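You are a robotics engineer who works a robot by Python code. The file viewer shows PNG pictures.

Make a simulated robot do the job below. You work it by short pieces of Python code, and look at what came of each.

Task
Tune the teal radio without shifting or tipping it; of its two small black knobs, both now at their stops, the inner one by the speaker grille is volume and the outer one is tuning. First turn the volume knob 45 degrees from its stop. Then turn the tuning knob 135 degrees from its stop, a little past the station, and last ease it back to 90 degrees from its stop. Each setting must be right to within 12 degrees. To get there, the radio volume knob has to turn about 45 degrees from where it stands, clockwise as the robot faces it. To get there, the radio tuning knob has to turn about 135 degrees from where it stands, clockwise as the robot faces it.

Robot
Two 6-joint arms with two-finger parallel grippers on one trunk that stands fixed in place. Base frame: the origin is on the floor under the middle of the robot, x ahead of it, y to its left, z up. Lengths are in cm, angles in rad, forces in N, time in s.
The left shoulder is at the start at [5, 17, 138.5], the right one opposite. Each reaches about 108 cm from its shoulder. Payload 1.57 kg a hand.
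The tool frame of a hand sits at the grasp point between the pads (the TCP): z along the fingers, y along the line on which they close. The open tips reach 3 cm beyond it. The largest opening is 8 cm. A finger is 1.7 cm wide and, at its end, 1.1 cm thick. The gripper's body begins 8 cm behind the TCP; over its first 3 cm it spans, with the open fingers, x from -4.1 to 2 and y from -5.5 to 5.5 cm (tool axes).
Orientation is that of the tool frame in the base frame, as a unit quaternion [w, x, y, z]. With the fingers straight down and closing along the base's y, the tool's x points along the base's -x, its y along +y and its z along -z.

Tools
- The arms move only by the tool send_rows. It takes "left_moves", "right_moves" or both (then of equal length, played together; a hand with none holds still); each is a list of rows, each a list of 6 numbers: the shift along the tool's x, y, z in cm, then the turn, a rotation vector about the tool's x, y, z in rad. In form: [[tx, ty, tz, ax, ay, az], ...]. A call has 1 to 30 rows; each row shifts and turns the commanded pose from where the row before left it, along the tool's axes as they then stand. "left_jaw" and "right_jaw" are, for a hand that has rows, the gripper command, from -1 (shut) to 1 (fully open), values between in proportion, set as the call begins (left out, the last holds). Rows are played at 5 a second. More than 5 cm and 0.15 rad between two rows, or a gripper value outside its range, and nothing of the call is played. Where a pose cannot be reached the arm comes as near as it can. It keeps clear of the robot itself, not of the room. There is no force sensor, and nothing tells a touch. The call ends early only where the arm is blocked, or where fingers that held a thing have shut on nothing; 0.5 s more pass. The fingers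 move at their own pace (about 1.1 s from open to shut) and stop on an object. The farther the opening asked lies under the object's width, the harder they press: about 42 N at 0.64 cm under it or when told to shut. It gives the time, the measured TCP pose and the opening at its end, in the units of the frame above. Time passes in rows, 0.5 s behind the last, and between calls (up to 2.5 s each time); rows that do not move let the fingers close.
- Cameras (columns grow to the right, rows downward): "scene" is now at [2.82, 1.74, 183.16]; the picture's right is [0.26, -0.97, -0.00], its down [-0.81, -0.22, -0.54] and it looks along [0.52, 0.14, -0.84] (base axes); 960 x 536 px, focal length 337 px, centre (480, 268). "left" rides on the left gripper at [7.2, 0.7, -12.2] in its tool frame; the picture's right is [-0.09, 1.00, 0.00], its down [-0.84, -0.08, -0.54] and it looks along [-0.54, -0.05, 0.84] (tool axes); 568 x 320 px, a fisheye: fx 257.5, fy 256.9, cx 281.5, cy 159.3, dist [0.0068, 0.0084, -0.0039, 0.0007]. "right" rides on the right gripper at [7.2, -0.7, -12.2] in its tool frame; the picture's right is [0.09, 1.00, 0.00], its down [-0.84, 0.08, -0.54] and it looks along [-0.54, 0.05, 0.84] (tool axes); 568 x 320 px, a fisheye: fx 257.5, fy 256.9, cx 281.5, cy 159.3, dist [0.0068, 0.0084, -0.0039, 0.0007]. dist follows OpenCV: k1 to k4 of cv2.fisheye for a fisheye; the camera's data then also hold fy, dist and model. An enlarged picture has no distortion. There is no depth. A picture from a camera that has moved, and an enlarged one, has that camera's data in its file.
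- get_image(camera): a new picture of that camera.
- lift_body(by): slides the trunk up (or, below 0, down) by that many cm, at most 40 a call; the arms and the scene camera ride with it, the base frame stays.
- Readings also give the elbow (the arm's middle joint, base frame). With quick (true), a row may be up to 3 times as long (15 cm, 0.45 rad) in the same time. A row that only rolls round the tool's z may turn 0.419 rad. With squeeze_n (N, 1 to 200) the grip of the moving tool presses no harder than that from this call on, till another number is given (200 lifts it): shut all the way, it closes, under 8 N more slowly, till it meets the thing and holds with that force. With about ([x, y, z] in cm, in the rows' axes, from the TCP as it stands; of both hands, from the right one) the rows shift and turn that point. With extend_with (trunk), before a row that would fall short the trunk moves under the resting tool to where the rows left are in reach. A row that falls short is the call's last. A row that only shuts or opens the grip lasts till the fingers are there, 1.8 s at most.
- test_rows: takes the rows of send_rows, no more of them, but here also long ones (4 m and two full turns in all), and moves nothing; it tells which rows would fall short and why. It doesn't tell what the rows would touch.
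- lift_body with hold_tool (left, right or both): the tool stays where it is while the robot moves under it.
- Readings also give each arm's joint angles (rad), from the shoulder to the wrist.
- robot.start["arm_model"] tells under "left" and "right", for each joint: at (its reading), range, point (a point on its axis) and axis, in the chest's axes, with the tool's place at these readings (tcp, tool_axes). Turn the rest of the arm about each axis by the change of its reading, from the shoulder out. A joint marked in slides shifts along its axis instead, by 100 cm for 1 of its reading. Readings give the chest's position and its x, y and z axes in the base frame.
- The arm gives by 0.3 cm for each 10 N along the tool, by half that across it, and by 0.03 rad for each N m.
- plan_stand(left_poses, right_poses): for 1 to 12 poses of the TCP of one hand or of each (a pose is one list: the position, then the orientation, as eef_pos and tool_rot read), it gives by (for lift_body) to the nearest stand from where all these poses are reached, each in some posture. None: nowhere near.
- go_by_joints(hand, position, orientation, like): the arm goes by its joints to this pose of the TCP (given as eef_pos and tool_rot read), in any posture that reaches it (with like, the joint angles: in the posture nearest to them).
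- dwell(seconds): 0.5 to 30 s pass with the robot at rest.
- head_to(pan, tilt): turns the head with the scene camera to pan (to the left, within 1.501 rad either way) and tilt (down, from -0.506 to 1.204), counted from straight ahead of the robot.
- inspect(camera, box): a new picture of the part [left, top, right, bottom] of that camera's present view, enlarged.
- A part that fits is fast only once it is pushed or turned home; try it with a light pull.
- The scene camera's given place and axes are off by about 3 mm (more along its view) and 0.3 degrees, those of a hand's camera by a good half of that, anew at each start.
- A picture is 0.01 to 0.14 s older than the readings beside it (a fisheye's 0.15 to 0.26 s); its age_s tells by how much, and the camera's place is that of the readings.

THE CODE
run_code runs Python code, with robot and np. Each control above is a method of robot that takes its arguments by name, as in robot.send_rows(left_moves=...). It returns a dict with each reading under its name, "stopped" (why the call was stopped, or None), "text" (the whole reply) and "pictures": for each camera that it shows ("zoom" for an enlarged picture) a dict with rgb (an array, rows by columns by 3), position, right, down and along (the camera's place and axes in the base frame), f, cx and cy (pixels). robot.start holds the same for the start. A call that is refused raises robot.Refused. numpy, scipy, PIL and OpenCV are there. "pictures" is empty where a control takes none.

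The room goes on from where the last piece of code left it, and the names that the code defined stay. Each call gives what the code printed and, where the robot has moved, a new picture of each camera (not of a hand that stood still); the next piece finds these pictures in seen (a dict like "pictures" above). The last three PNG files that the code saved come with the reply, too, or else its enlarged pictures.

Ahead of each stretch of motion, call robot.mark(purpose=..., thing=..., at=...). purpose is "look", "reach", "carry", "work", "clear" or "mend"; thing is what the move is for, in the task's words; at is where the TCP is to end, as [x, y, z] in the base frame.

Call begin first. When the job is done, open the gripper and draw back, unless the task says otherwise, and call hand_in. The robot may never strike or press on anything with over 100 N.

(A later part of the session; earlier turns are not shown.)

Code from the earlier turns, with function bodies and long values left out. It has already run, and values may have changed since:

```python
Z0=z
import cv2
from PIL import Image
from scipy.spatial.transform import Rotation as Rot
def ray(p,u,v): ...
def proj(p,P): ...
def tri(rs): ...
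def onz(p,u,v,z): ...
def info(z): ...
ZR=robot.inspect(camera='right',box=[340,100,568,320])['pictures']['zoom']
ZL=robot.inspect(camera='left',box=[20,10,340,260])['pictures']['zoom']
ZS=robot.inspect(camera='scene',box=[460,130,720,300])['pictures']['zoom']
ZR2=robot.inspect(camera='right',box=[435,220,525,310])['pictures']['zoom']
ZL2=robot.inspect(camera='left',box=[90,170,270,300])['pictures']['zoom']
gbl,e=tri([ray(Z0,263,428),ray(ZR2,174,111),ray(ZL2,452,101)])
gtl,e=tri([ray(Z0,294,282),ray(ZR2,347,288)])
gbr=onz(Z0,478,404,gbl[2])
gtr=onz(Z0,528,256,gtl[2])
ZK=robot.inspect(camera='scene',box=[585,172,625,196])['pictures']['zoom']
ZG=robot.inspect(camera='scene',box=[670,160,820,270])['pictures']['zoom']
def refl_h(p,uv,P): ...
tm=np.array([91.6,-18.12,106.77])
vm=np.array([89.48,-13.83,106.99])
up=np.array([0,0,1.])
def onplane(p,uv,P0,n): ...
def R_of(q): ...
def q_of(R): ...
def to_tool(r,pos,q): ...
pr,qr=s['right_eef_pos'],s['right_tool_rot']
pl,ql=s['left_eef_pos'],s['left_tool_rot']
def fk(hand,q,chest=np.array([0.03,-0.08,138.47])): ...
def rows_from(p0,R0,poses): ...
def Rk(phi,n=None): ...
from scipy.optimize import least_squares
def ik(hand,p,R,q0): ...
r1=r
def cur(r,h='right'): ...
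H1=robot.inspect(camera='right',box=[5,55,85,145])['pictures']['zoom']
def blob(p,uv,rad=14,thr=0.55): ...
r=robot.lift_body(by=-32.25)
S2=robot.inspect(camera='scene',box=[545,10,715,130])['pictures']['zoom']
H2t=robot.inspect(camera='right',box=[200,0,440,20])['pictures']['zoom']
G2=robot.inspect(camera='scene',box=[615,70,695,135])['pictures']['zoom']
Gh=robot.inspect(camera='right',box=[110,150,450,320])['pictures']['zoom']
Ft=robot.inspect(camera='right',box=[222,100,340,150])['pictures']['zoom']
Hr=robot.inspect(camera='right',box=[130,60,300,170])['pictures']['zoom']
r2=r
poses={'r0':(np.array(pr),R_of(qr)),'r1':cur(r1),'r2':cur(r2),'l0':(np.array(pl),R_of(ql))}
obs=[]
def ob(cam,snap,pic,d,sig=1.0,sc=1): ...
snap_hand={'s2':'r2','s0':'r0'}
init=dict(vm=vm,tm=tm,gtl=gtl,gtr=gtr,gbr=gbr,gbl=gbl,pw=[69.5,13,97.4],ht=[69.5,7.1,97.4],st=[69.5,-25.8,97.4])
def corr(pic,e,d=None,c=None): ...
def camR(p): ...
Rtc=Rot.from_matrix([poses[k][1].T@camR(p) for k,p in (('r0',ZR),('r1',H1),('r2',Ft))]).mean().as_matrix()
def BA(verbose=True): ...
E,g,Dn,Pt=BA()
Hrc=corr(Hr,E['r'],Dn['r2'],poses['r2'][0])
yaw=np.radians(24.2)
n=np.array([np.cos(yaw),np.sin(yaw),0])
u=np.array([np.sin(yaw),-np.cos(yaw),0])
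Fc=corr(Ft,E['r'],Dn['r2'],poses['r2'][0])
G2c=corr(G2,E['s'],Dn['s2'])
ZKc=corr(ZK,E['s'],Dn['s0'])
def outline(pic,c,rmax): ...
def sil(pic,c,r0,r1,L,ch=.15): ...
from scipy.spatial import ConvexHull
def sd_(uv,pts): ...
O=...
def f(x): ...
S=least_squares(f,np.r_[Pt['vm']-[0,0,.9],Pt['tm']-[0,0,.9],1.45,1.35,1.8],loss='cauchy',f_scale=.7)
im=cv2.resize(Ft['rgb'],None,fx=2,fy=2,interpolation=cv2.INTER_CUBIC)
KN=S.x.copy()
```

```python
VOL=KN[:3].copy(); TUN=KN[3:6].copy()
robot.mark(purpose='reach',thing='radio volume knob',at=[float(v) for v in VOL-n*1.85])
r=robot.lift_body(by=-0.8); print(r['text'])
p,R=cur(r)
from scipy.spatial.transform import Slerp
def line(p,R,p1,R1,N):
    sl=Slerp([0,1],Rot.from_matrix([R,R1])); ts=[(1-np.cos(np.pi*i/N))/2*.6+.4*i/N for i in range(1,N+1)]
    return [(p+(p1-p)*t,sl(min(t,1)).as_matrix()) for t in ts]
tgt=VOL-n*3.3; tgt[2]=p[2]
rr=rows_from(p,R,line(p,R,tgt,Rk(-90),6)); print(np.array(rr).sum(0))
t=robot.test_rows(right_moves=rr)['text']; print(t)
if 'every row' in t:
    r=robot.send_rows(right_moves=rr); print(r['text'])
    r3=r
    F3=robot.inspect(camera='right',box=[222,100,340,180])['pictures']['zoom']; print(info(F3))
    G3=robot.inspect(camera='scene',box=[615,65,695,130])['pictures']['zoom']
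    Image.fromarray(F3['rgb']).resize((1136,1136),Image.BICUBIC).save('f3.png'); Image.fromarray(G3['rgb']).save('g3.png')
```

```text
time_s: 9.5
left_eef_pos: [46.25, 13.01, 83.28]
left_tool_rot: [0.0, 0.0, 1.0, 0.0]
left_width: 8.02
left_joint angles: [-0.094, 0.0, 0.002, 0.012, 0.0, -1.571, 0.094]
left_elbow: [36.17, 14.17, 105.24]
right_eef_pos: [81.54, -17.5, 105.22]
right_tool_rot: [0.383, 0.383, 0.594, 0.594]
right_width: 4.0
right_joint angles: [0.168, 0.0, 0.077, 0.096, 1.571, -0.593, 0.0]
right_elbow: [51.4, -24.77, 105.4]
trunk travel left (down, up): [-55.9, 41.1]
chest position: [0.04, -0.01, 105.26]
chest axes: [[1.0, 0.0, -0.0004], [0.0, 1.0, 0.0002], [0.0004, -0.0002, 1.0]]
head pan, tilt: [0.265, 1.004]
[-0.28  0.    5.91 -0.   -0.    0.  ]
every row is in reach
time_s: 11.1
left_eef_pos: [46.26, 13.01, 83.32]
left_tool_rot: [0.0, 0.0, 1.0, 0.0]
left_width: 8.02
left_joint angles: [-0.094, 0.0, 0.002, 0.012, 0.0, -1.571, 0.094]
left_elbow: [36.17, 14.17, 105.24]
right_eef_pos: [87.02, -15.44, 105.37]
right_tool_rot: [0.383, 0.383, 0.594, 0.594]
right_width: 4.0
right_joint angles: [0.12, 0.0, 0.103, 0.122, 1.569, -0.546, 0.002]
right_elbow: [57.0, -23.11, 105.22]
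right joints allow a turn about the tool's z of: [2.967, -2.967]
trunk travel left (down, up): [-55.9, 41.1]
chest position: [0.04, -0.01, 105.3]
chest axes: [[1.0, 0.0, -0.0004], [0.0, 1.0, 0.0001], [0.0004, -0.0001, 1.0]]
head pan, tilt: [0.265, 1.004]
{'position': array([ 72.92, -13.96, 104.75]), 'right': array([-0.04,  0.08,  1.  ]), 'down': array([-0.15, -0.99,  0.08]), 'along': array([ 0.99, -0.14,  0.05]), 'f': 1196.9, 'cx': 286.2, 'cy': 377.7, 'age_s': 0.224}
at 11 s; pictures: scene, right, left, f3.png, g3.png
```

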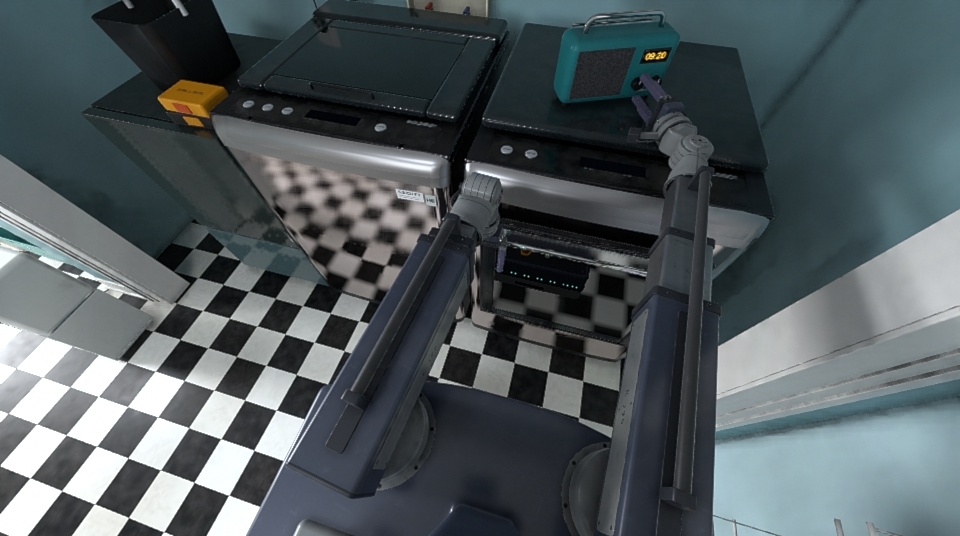

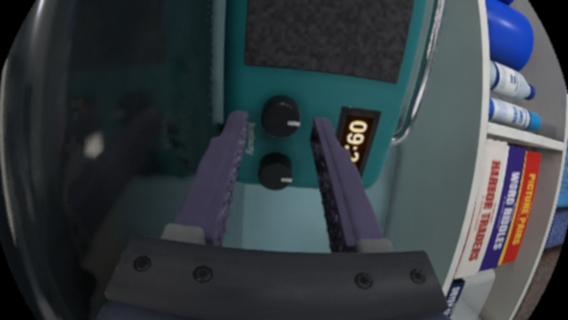

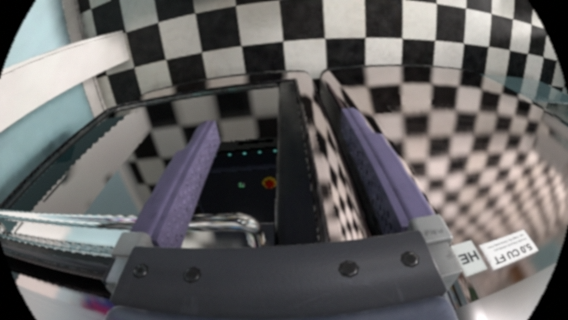

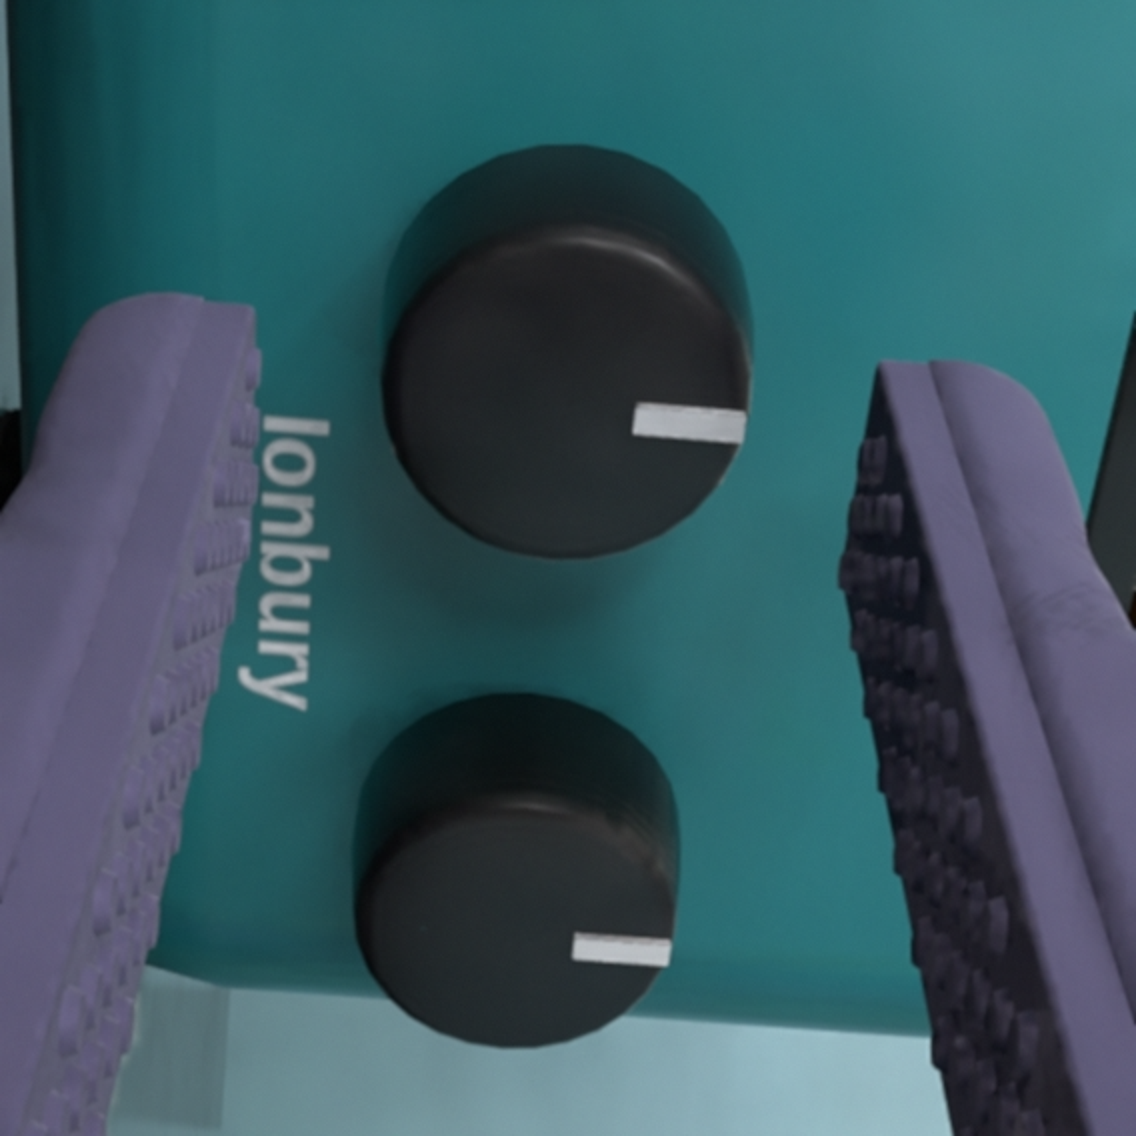

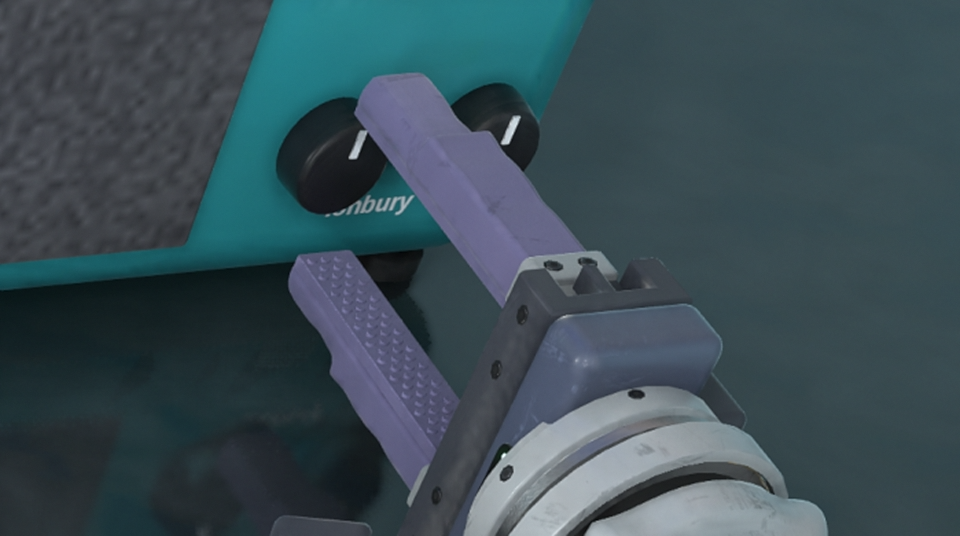

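```python
# calibrated hand camera in the tool's frame
c_=corr(Ft,E['r']); p2,R2=poses['r2']
CT=dict(position=R2.T@(c_['position']-p2),right=R2.T@c_['right'],down=R2.T@c_['down'],along=R2.T@c_['along']); print(CT)
def intool(pic): q=dict(pic); q.update(CT); return q
def toolR(pic): return camR(pic)@Rtc.T
def inworld(pic,p):
    R=toolR(pic); q=dict(pic); q.update(position=p+R@CT['position'],**{k:R@CT[k] for k in ('right','down','along')}); return q
# where the TCP really is, relative to the fitted radio, from the hand camera
def locate(pic,p_guess,rmax=(125,105),use=(0,1),extra=()):
    Os=[]
    for k in use:
        uv=sil(inworld(pic,p_guess),KN[3*k:3*k+3],*KN[6:9]); c=(uv.min(0)+uv.max(0))/2
        o=outline(pic,c,(uv.max(0)-uv.min(0)).max()*.6); Os.append((k,o[np.abs(sd_(uv,o))<20]))
    def f(x):
        q=inworld(pic,x)
        return np.concatenate([sd_(sil(q,KN[3*k:3*k+3],*KN[6:9]),o) for k,o in Os]+[2*(proj(inworld(pp,x),P)-uv) for pp,P,uv in extra])
    S=least_squares(f,p_guess,loss='cauchy',f_scale=2); S=least_squares(f,S.x,loss='cauchy',f_scale=.7)
    return S.x,np.median(np.abs(S.fun))
p,R=cur(r); R=toolR(F3)
pt,e=locate(F3,p); print(p,pt,e,'knob in tool',R.T@(VOL-pt),'n in tool',R.T@n*57.3)
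pt2,e=locate(F3,p,extra=[(F3,Pt['vm'],np.array([689.5,423.5])/2),(F3,Pt['tm'],np.array([621.5,950])/2)]); print(pt2,e,R.T@(VOL-pt2))
G3c=corr(G3,E['s'],Dn['s2'])
print('tm',proj(G3c,Pt['tm']),blob(G3,(511,130),18))
for nm,L,uv in (('tip+',[g[0],-g[1],g[2]],(298,255)),('tip-',[-g[0],-g[1],g[2]],(350,250)),('s1',[g[3],g[4],g[6]],(523,315)),('s2',[g[3],g[5],g[6]],(497,369)),('s1-',[g[3],-g[4],g[6]],(437,495))):
    print(nm,proj(G3c,pt+R@np.array(L)),proj(G3c,p+R@np.array(L)),uv)
print(fk('right',r['right_joint angles'],np.array(r['chest position']))[0])
```

```text
{'position': array([  7.02,  -0.56, -11.95]), 'right': array([ 0.09,  1.  , -0.  ]), 'down': array([-0.84,  0.08, -0.54]), 'along': array([-0.54,  0.05,  0.84])}
[ 87.02 -15.44 105.37] [ 86.8  -15.45 105.36] 0.2679237561503527 knob in tool [0.   0.06 3.58] n in tool [-0.1  0.1 57.3]
[ 86.8  -15.45 105.36] 0.27406698078095815 [0.01 0.06 3.57]
tm [511.83 130.05] (np.float64(510.9734027153458), np.float64(130.48227863531778))
tip+ [299.56 258.95] [299.72 254.4 ] (298, 255)
tip- [351.16 254.07] [351.25 249.53] (350, 250)
s1 [524.1  318.44] [523.95 313.09] (523, 315)
s2 [497.82 373.63] [497.71 368.3 ] (497, 369)
s1- [414.44 548.79] [414.45 543.53] (437, 495)
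[ 87.05 -15.35 105.41]
at 11 s; pictures: none, as the robot has not moved
```

```python
robot.mark(purpose='reach',thing='radio volume knob',at=[float(v) for v in VOL-n*1.85])
r=robot.send_rows(right_moves=[[0.03,0.02,0.7,0,0,0],[0.02,0.02,0.55,0,0,0],[0.01,0,0.3,0,0,0]]); print(r['text'])
r=robot.send_rows(right_moves=[[0]*6],right_jaw=-1,squeeze_n=16); print(r['text'])
F4=robot.inspect(camera='right',box=[222,105,340,190])['pictures']['zoom']
G4=robot.inspect(camera='scene',box=[545,5,715,125])['pictures']['zoom']
Image.fromarray(F4['rgb']).resize((1136,1136),Image.BICUBIC).save('f4.png'); Image.fromarray(G4['rgb']).save('g4.png')
```

```text
time_s: 12.0
left_eef_pos: [46.25, 13.01, 83.32]
left_tool_rot: [0.0, 0.0, 1.0, 0.0]
left_width: 8.02
left_joint angles: [-0.094, 0.0, 0.002, 0.012, 0.0, -1.571, 0.094]
left_elbow: [36.17, 14.17, 105.24]
right_eef_pos: [88.39, -14.84, 105.33]
right_tool_rot: [0.383, 0.385, 0.595, 0.593]
right_width: 4.0
right_joint angles: [0.106, 0.0, 0.108, 0.127, 1.569, -0.532, 0.002]
right_elbow: [58.3, -22.6, 105.56]
right joints allow a turn about the tool's z of: [2.967, -2.967]
trunk travel left (down, up): [-55.9, 41.1]
chest position: [0.04, -0.0, 105.3]
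chest axes: [[1.0, 0.0, -0.0004], [0.0, 1.0, 0.0001], [0.0004, -0.0001, 1.0]]
head pan, tilt: [0.265, 1.004]
time_s: 13.4
left_eef_pos: [46.23, 13.02, 83.33]
left_tool_rot: [0.0, 0.0, 1.0, 0.0]
left_width: 8.02
left_joint angles: [-0.094, 0.0, 0.002, 0.012, 0.0, -1.571, 0.094]
left_elbow: [36.17, 14.17, 105.24]
right_eef_pos: [88.18, -14.81, 105.32]
right_tool_rot: [0.383, 0.385, 0.593, 0.594]
right_width: 2.72
right_joint angles: [0.106, 0.0, 0.108, 0.127, 1.571, -0.531, 0.003]
right_elbow: [58.3, -22.6, 105.56]
right joints allow a turn about the tool's z of: [2.967, -2.967]
trunk travel left (down, up): [-55.9, 41.1]
chest position: [0.01, 0.01, 105.31]
chest axes: [[1.0, 0.0, 0.0], [0.0, 1.0, 0.0], [0.0, 0.0, 1.0]]
head pan, tilt: [0.265, 1.004]
at 13 s; pictures: scene, right, f4.png, g4.png
```

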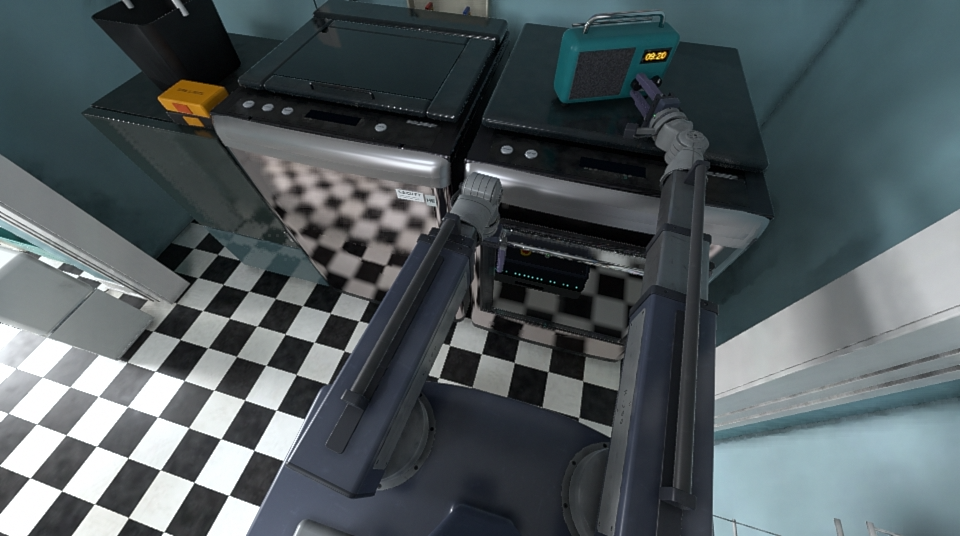

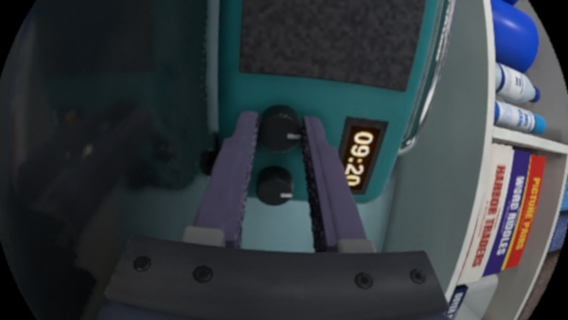

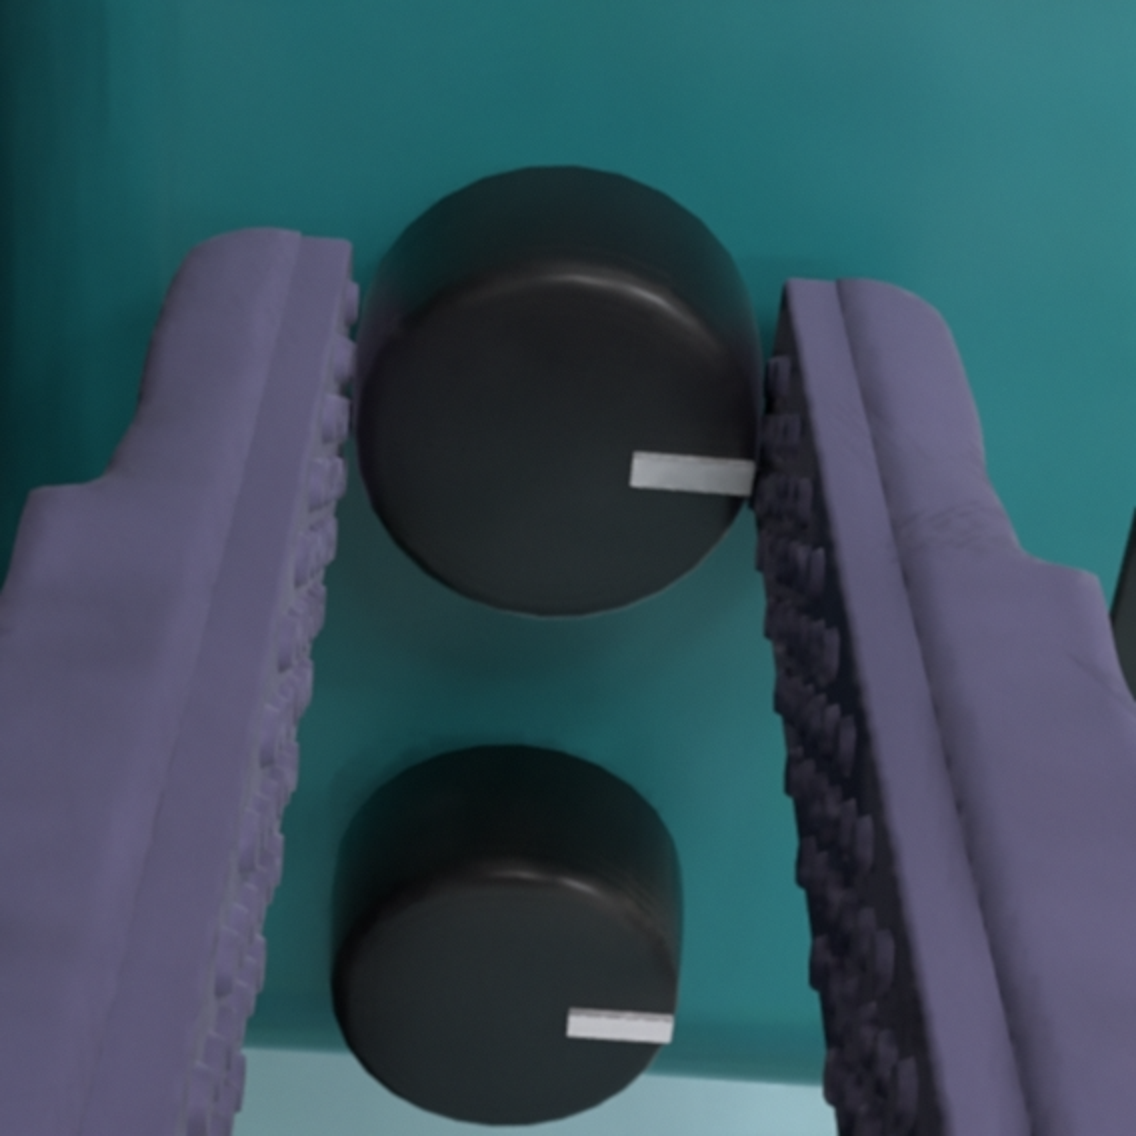

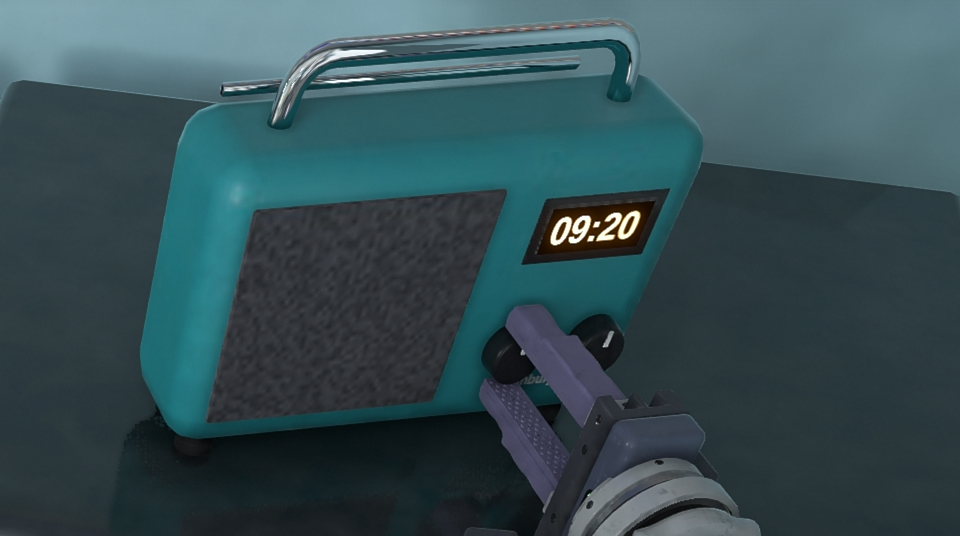

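```python
p,R=cur(r); R=toolR(F4)
pt,e=locate(F4,p,extra=[(F4,Pt['vm'],np.array([692,473.5])/2),(F4,Pt['tm'],np.array([620,1026.5])/2)]); kt=R.T@(VOL-pt); print(pt,e,'knob in tool',kt)
assert abs(kt[0])<.2 and kt[2]<2.35
def roll(deg,N):
    ts=np.array([(1-np.cos(np.pi*i/N))/2*.6+.4*i/N for i in range(N+1)])
    return [[0,0,0,0,0,float(a)] for a in np.diff(ts)*np.radians(deg)]
robot.mark(purpose='work',thing='radio volume knob',at=[float(v) for v in p])
r=robot.send_rows(right_moves=roll(45,8)); print(r['text'])
F5=robot.inspect(camera='right',box=[212,80,362,200])['pictures']['zoom']
G5=robot.inspect(camera='scene',box=[545,5,715,125])['pictures']['zoom']
Image.fromarray(F5['rgb']).resize((1136,1136),Image.BICUBIC).save('f5.png'); Image.fromarray(G5['rgb']).save('g5.png')
```

```text
[ 88.34 -14.67 105.41] 0.33645915485317346 knob in tool [-0.07  0.    1.85]
time_s: 15.3
left_eef_pos: [46.28, 13.08, 83.37]
left_tool_rot: [0.0, 0.0, 1.0, 0.0]
left_width: 8.02
left_joint angles: [-0.094, 0.0, 0.002, 0.012, 0.0, -1.571, 0.094]
left_elbow: [36.17, 14.17, 105.24]
right_eef_pos: [88.17, -14.84, 105.36]
right_tool_rot: [0.129, 0.58, 0.403, 0.696]
right_width: 2.69
right_joint angles: [0.106, 0.0, 0.108, 0.127, 1.574, -0.534, 0.777]
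right_elbow: [58.13, -22.55, 105.35]
right joints allow a turn about the tool's z of: [2.094, -3.665]
trunk travel left (down, up): [-55.9, 41.1]
chest position: [0.0, -0.01, 105.3]
chest axes: [[1.0, 0.0, 0.0], [0.0, 1.0, 0.0002], [0.0, -0.0002, 1.0]]
head pan, tilt: [0.265, 1.004]
at 15 s; pictures: scene, right, f5.png, g5.png
```

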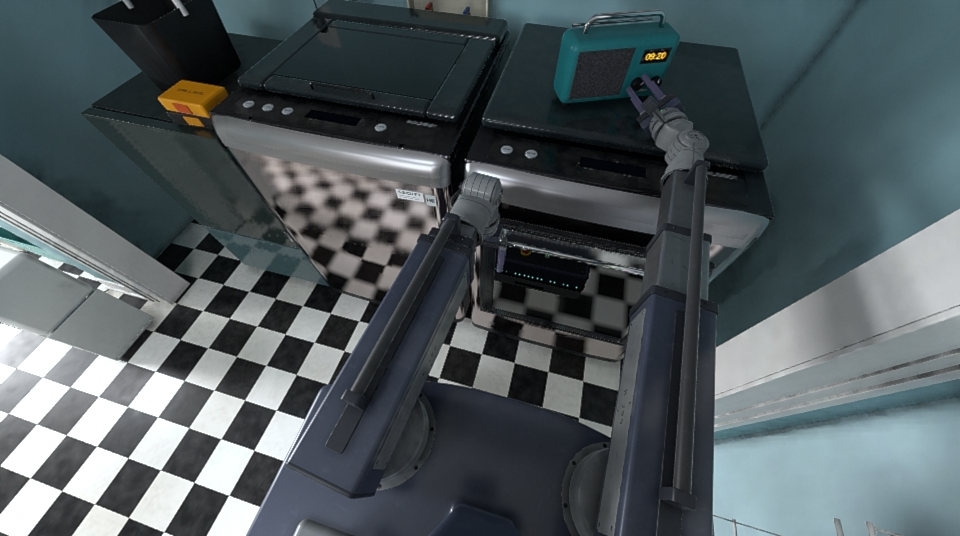

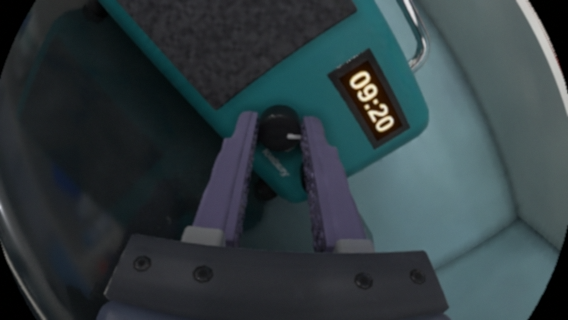

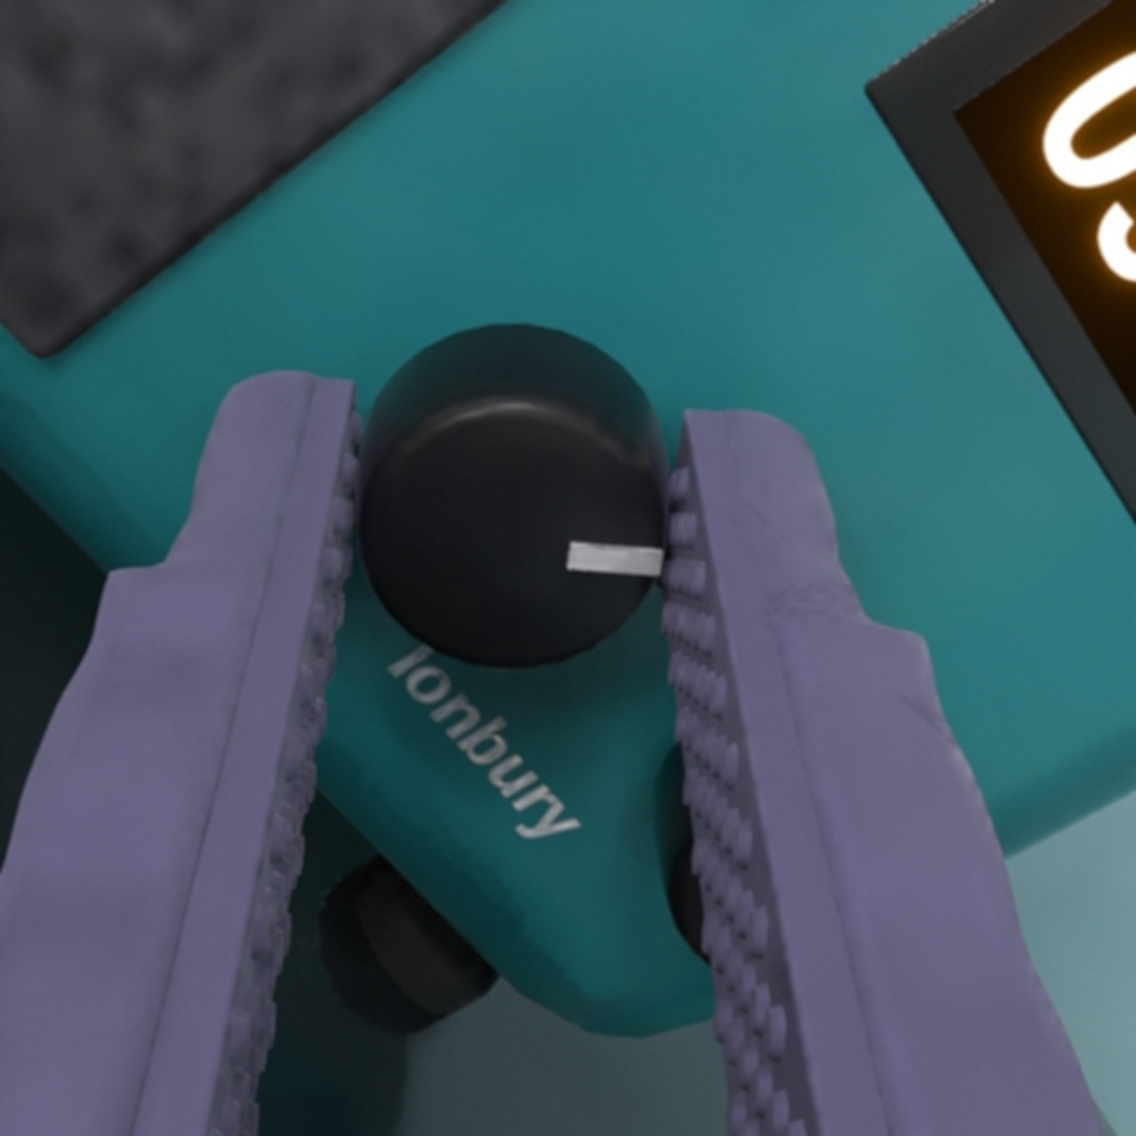

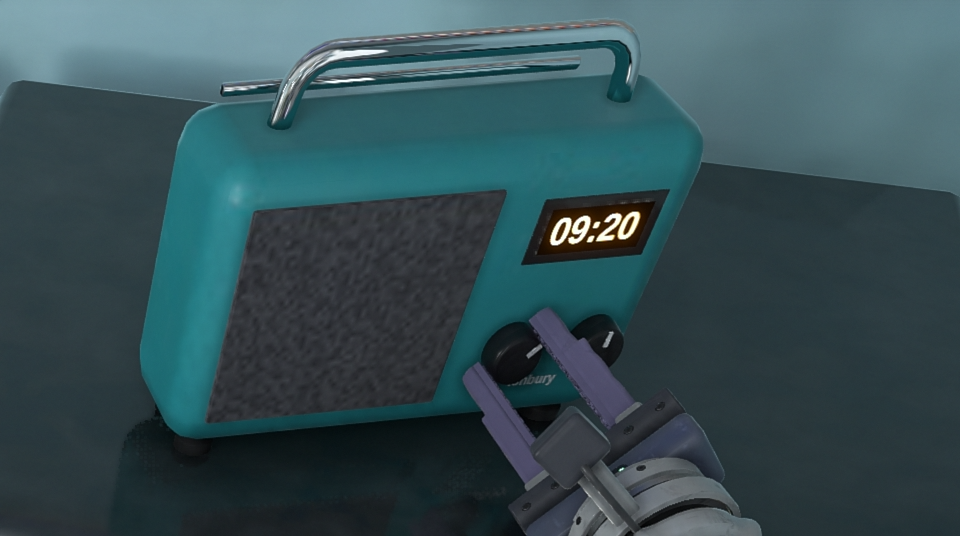

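```python
def mark_angle(pic,p,a,b,K):
    q=inworld(pic,p); A=onplane(q,np.array(a)/2,K-n*.12,n); B=onplane(q,np.array(b)/2,K-n*.12,n); d=B-A; m=(A+B)/2-K
    return np.degrees(np.arctan2(d@u,d[2])),np.degrees(np.arctan2(m@u,m[2]))
p,_=cur(r); R=toolR(F5)
pt,e=locate(F5,p,use=(0,),extra=[(F5,Pt['gbr'],np.array([44,360])/2)]); print(pt,e,R.T@(VOL-pt))
ang=mark_angle(F5,pt,(568,555),(662,562),VOL); print('volume',ang)
assert abs(ang[0]-45)<5
robot.mark(purpose='clear',thing='radio volume knob',at=[float(v) for v in VOL-n*3.9])
r=robot.send_rows(right_moves=[[0]*6],right_jaw=0.0); print(r['right_width'],r['stopped'])
# nominal poses: out, across with the roll, and in again
way=[(2.3,0),(3.1,0),(3.8,.04),(4.2,.18),(4.35,.4),(4.35,.64),(4.2,.85),(3.85,.97),(3.4,1)]
PS=[(VOL+(TUN-VOL)*t-n*d,Rk(-45-30*t)) for d,t in way]
rr=rows_from(VOL-n*1.9,Rk(-45),PS)
t=robot.test_rows(right_moves=rr)['text']; print(t)
if 'every row' in t and r['right_width']>3.7:
    robot.mark(purpose='reach',thing='radio tuning knob',at=[float(v) for v in TUN-n*1.9])
    r=robot.send_rows(right_moves=rr); print(r['text'])
    F6=robot.inspect(camera='right',box=[205,25,345,165])['pictures']['zoom']
    G6=robot.inspect(camera='scene',box=[620,62,700,127])['pictures']['zoom']
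    Image.fromarray(F6['rgb']).resize((1136,1136),Image.BICUBIC).save('f6.png'); Image.fromarray(G6['rgb']).save('g6.png')
```

```text
[ 88.38 -14.68 105.45] 0.2807483742506349 [-0.06  0.01  1.82]
volume (np.float64(44.311831096222676), np.float64(45.028456983225965))
3.99 None
every row is in reach
time_s: 18.3
left_eef_pos: [46.32, 13.08, 83.35]
left_tool_rot: [0.0, 0.0, 1.0, 0.0]
left_width: 8.02
left_joint angles: [-0.094, 0.0, 0.002, 0.012, 0.0, -1.571, 0.094]
left_elbow: [36.17, 14.17, 105.24]
right_eef_pos: [88.9, -19.58, 105.31]
right_tool_rot: [0.303, 0.459, 0.537, 0.64]
right_width: 3.99
right_joint angles: [0.18, 0.0, 0.115, 0.133, 1.573, -0.602, 0.264]
right_elbow: [58.79, -26.82, 105.29]
right joints allow a turn about the tool's z of: [2.618, -3.142]
trunk travel left (down, up): [-55.9, 41.1]
chest position: [0.04, -0.01, 105.3]
chest axes: [[1.0, 0.0, -0.0004], [0.0, 1.0, 0.0002], [0.0004, -0.0002, 1.0]]
head pan, tilt: [0.265, 1.004]
at 18 s; pictures: scene, right, f6.png, g6.png
```

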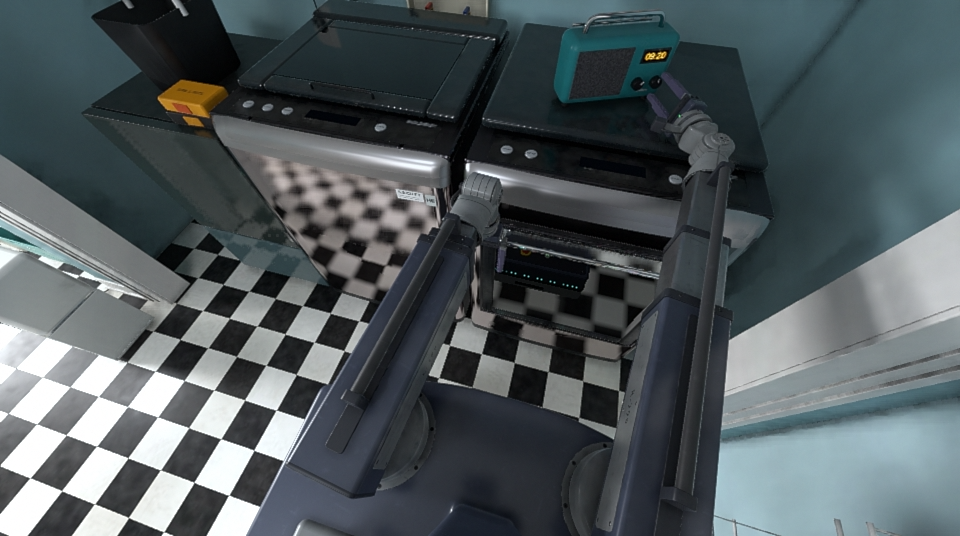

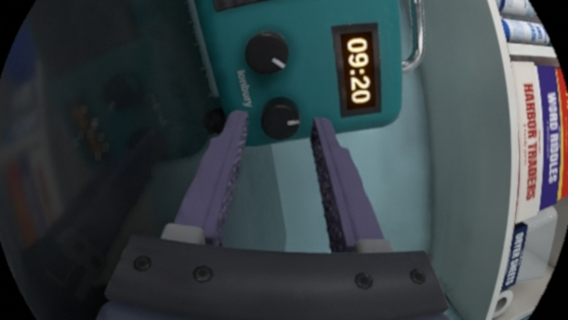

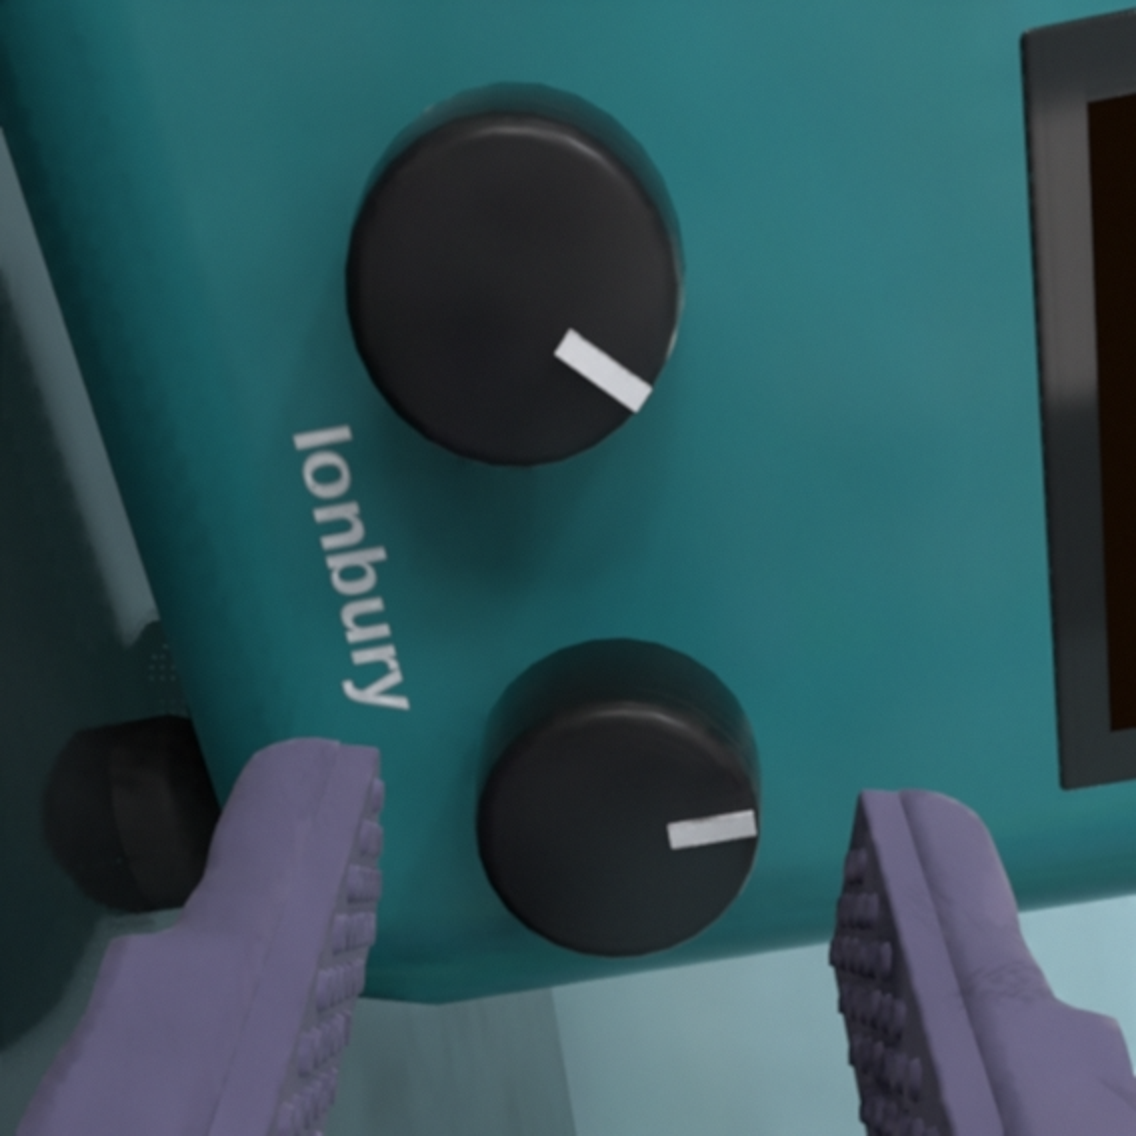

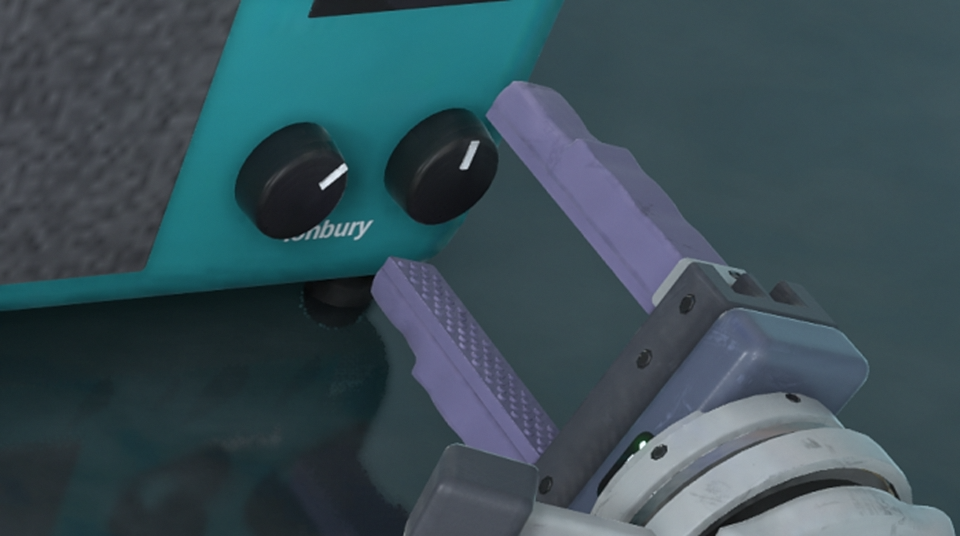

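```python
p,_=cur(r); R=toolR(F6)
pt,e=locate(F6,p,extra=[(F6,Pt['tm'],np.array([712,830])/2)]); kt=R.T@(TUN-pt); print(p,pt,e,'knob in tool',kt,'by reading',R.T@(TUN-p),'n',R.T@n*57.3)
print('vol',mark_angle(F6,pt,(562,340),(645,401),VOL),'tune',mark_angle(F6,pt,(670,837),(755,823),TUN))
G6c=corr(G6,E['s'],Dn['s2'])
print('tm',proj(G6c,Pt['tm']),blob(G6,(470,155),18))
for nm,L,uv in (('tip+',[g[0],-g[1],g[2]],(390,257)),('tip-',[-g[0],-g[1],g[2]],(434,264)),('s1',[g[3],g[4],g[6]],(687,303)),('s2',[g[3],g[5],g[6]],(644,358))):
    print(nm,proj(G6c,pt+R@np.array(L)),proj(G6c,p+R@np.array(L)),uv)
print(robot.test_rows(right_moves=[[0,0,1.5,0,0,0]]+roll(135,18))['text'])
```

```text
[ 88.9  -19.58 105.31] [ 88.74 -19.53 105.39] 0.30204136785776825 knob in tool [-0.13  0.06  3.52] by reading [-0.    0.11  3.39] n [ 0.08  0.04 57.3 ]
vol (np.float64(45.06579935218584), np.float64(45.02438759279264)) tune (np.float64(-0.17522791277538763), np.float64(0.5866938825141966))
tm [470.43 154.7 ] (np.float64(469.3499286681055), np.float64(156.28834546585213))
tip+ [389.42 259.27] [389.88 259.17] (390, 257)
tip- [432.75 268.56] [433.13 268.45] (434, 264)
s1 [688.38 306.42] [688.29 306.21] (687, 303)
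s2 [645.17 361.57] [645.18 361.25] (644, 358)
every row is in reach
at 18 s; pictures: scene
```

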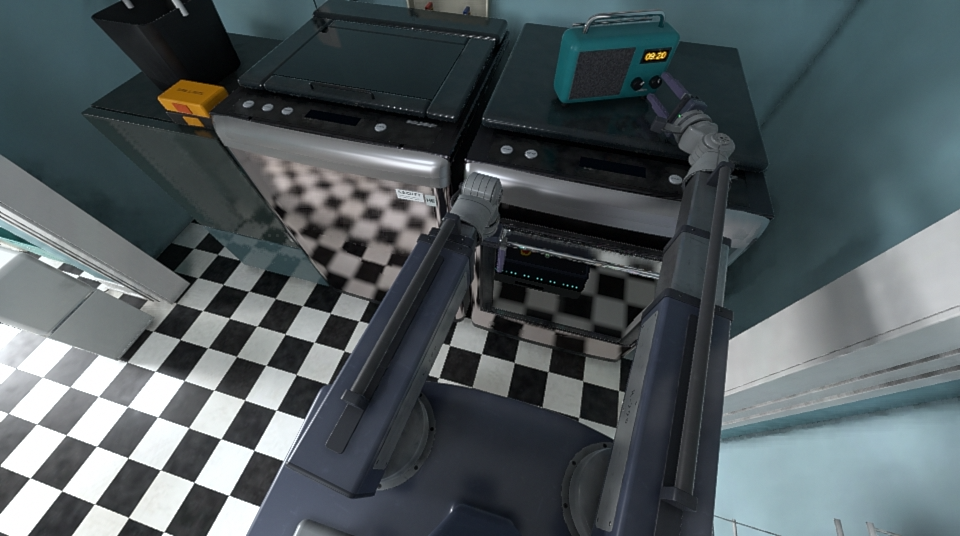

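```python
robot.mark(purpose='reach',thing='radio tuning knob',at=[float(v) for v in TUN-n*1.9])
r=robot.send_rows(right_moves=[[-0.05,0.03,0.7,0,0,0],[-0.03,0.02,0.55,0,0,0],[-0.01,0,0.3,0,0,0]]); print(r['right_eef_pos'],r['stopped'])
r=robot.send_rows(right_moves=[[0]*6],right_jaw=-1,squeeze_n=16); print(r['text'])
F7=robot.inspect(camera='right',box=[205,25,345,165])['pictures']['zoom']
G7=robot.inspect(camera='scene',box=[545,5,715,125])['pictures']['zoom']
Image.fromarray(F7['rgb']).resize((1136,1136),Image.BICUBIC).save('f7.png'); Image.fromarray(G7['rgb']).save('g7.png')
p,_=cur(r); R=toolR(F7)
pt,e=locate(F7,p); print(pt,e,R.T@(TUN-pt))
```

```text
[90.4, -19.07, 105.36] None
time_s: 20.6
left_eef_pos: [46.31, 13.08, 83.35]
left_tool_rot: [0.0, 0.0, 1.0, 0.0]
left_width: 8.02
left_joint angles: [-0.094, 0.0, 0.002, 0.012, 0.0, -1.571, 0.094]
left_elbow: [36.17, 14.17, 105.24]
right_eef_pos: [90.41, -19.05, 105.39]
right_tool_rot: [0.303, 0.458, 0.539, 0.638]
right_width: 2.72
right_joint angles: [0.166, 0.0, 0.122, 0.14, 1.573, -0.586, 0.26]
right_elbow: [60.33, -26.35, 105.5]
right joints allow a turn about the tool's z of: [2.618, -3.142]
trunk travel left (down, up): [-55.9, 41.1]
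chest position: [0.04, -0.01, 105.31]
chest axes: [[1.0, 0.0, -0.0004], [0.0, 1.0, 0.0002], [0.0004, -0.0002, 1.0]]
head pan, tilt: [0.265, 1.004]
[ 90.42 -18.99 105.39] 0.2831239296263135 [0.05 0.01 1.76]
at 21 s; pictures: scene, right, f7.png, g7.png
```

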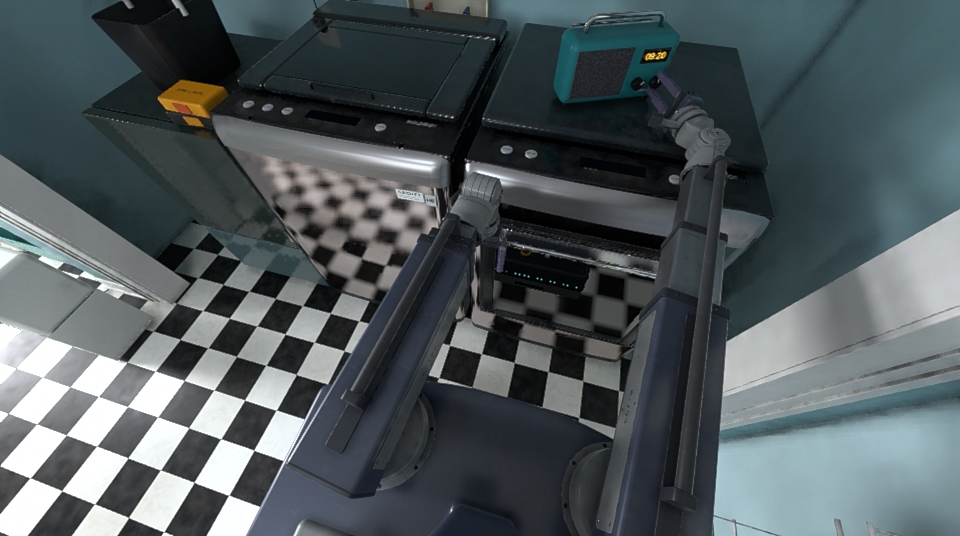

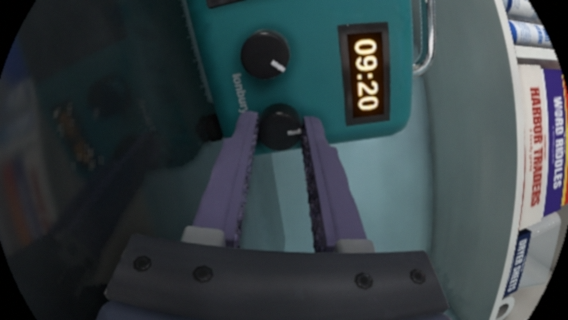

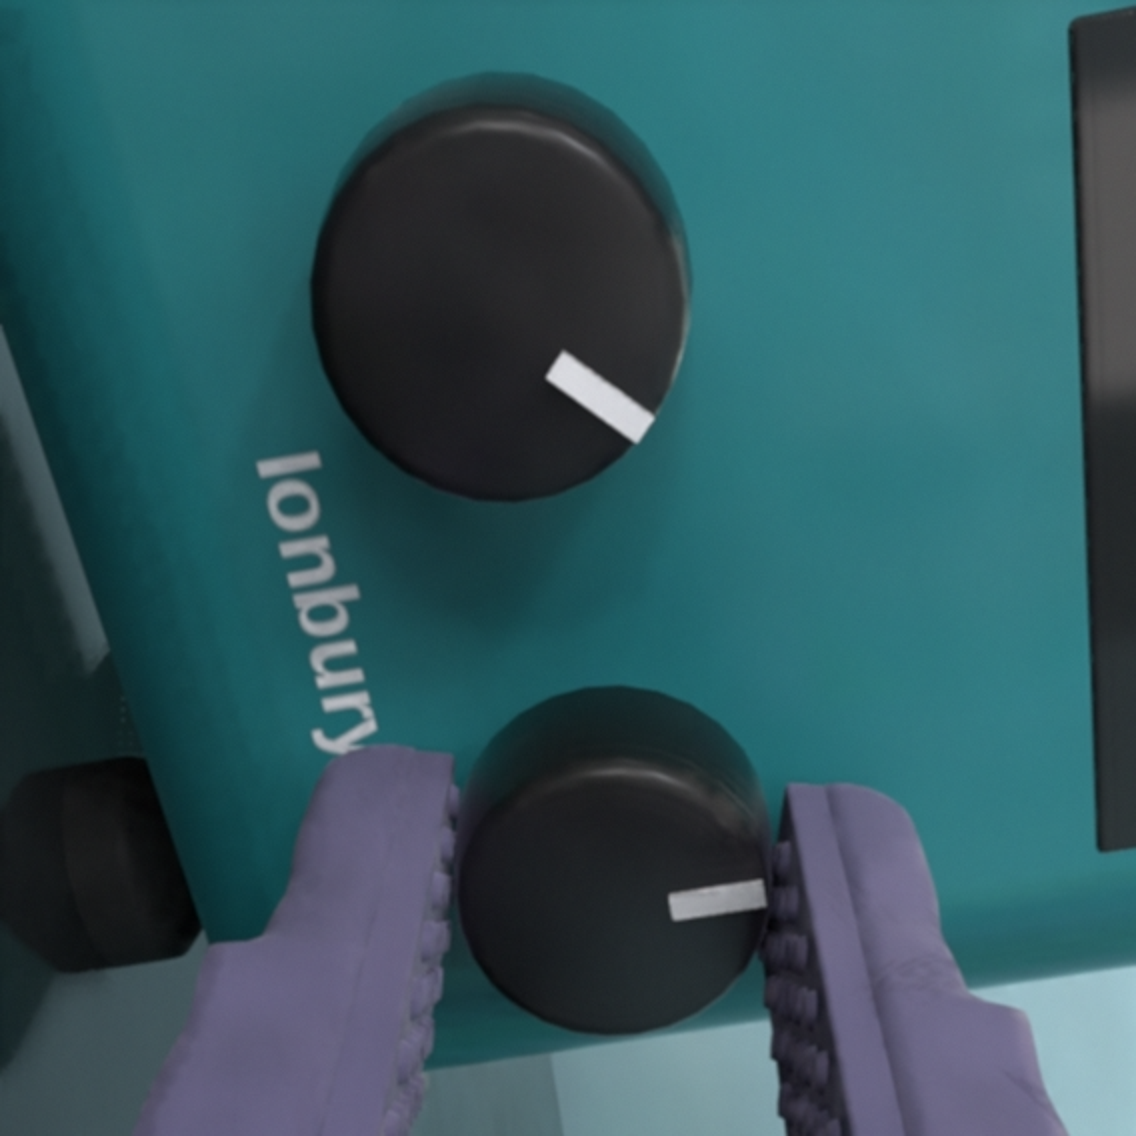

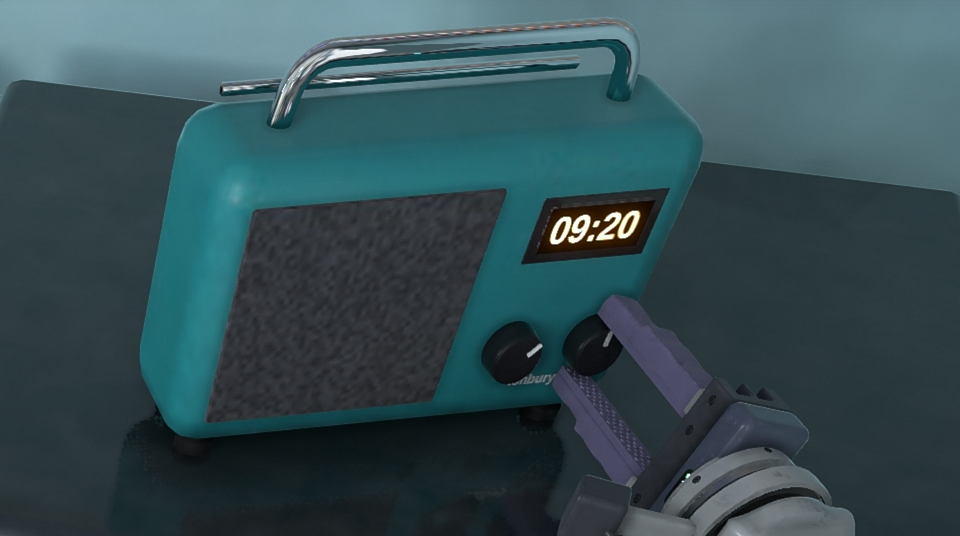

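```python
robot.mark(purpose='work',thing='radio tuning knob',at=[float(v) for v in p])
r=robot.send_rows(right_moves=roll(135.5,18)); print(r['text'])
F8=robot.inspect(camera='right',box=[200,75,350,215])['pictures']['zoom']
G8=robot.inspect(camera='scene',box=[545,5,715,125])['pictures']['zoom']
Image.fromarray(F8['rgb']).resize((1136,1136),Image.BICUBIC).save('f8.png'); Image.fromarray(G8['rgb']).save('g8.png')
```

```text
time_s: 24.5
left_eef_pos: [46.3, 13.1, 83.35]
left_tool_rot: [0.0, 0.0, 1.0, 0.0]
left_width: 8.02
left_joint angles: [-0.094, 0.0, 0.002, 0.012, 0.0, -1.571, 0.094]
left_elbow: [36.17, 14.17, 105.24]
right_eef_pos: [90.44, -18.85, 105.42]
right_tool_rot: [-0.476, 0.672, -0.221, 0.523]
right_width: 2.69
right_joint angles: [0.164, 0.0, 0.122, 0.14, 1.571, -0.583, 2.628]
right_elbow: [60.11, -26.06, 105.65]
right joints allow a turn about the tool's z of: [0.349, -5.585]
trunk travel left (down, up): [-55.9, 41.1]
chest position: [0.03, 0.01, 105.3]
chest axes: [[1.0, 0.0, -0.0003], [0.0, 1.0, 0.0], [0.0003, 0.0, 1.0]]
head pan, tilt: [0.265, 1.004]
at 25 s; pictures: scene, right, f8.png, g8.png
```

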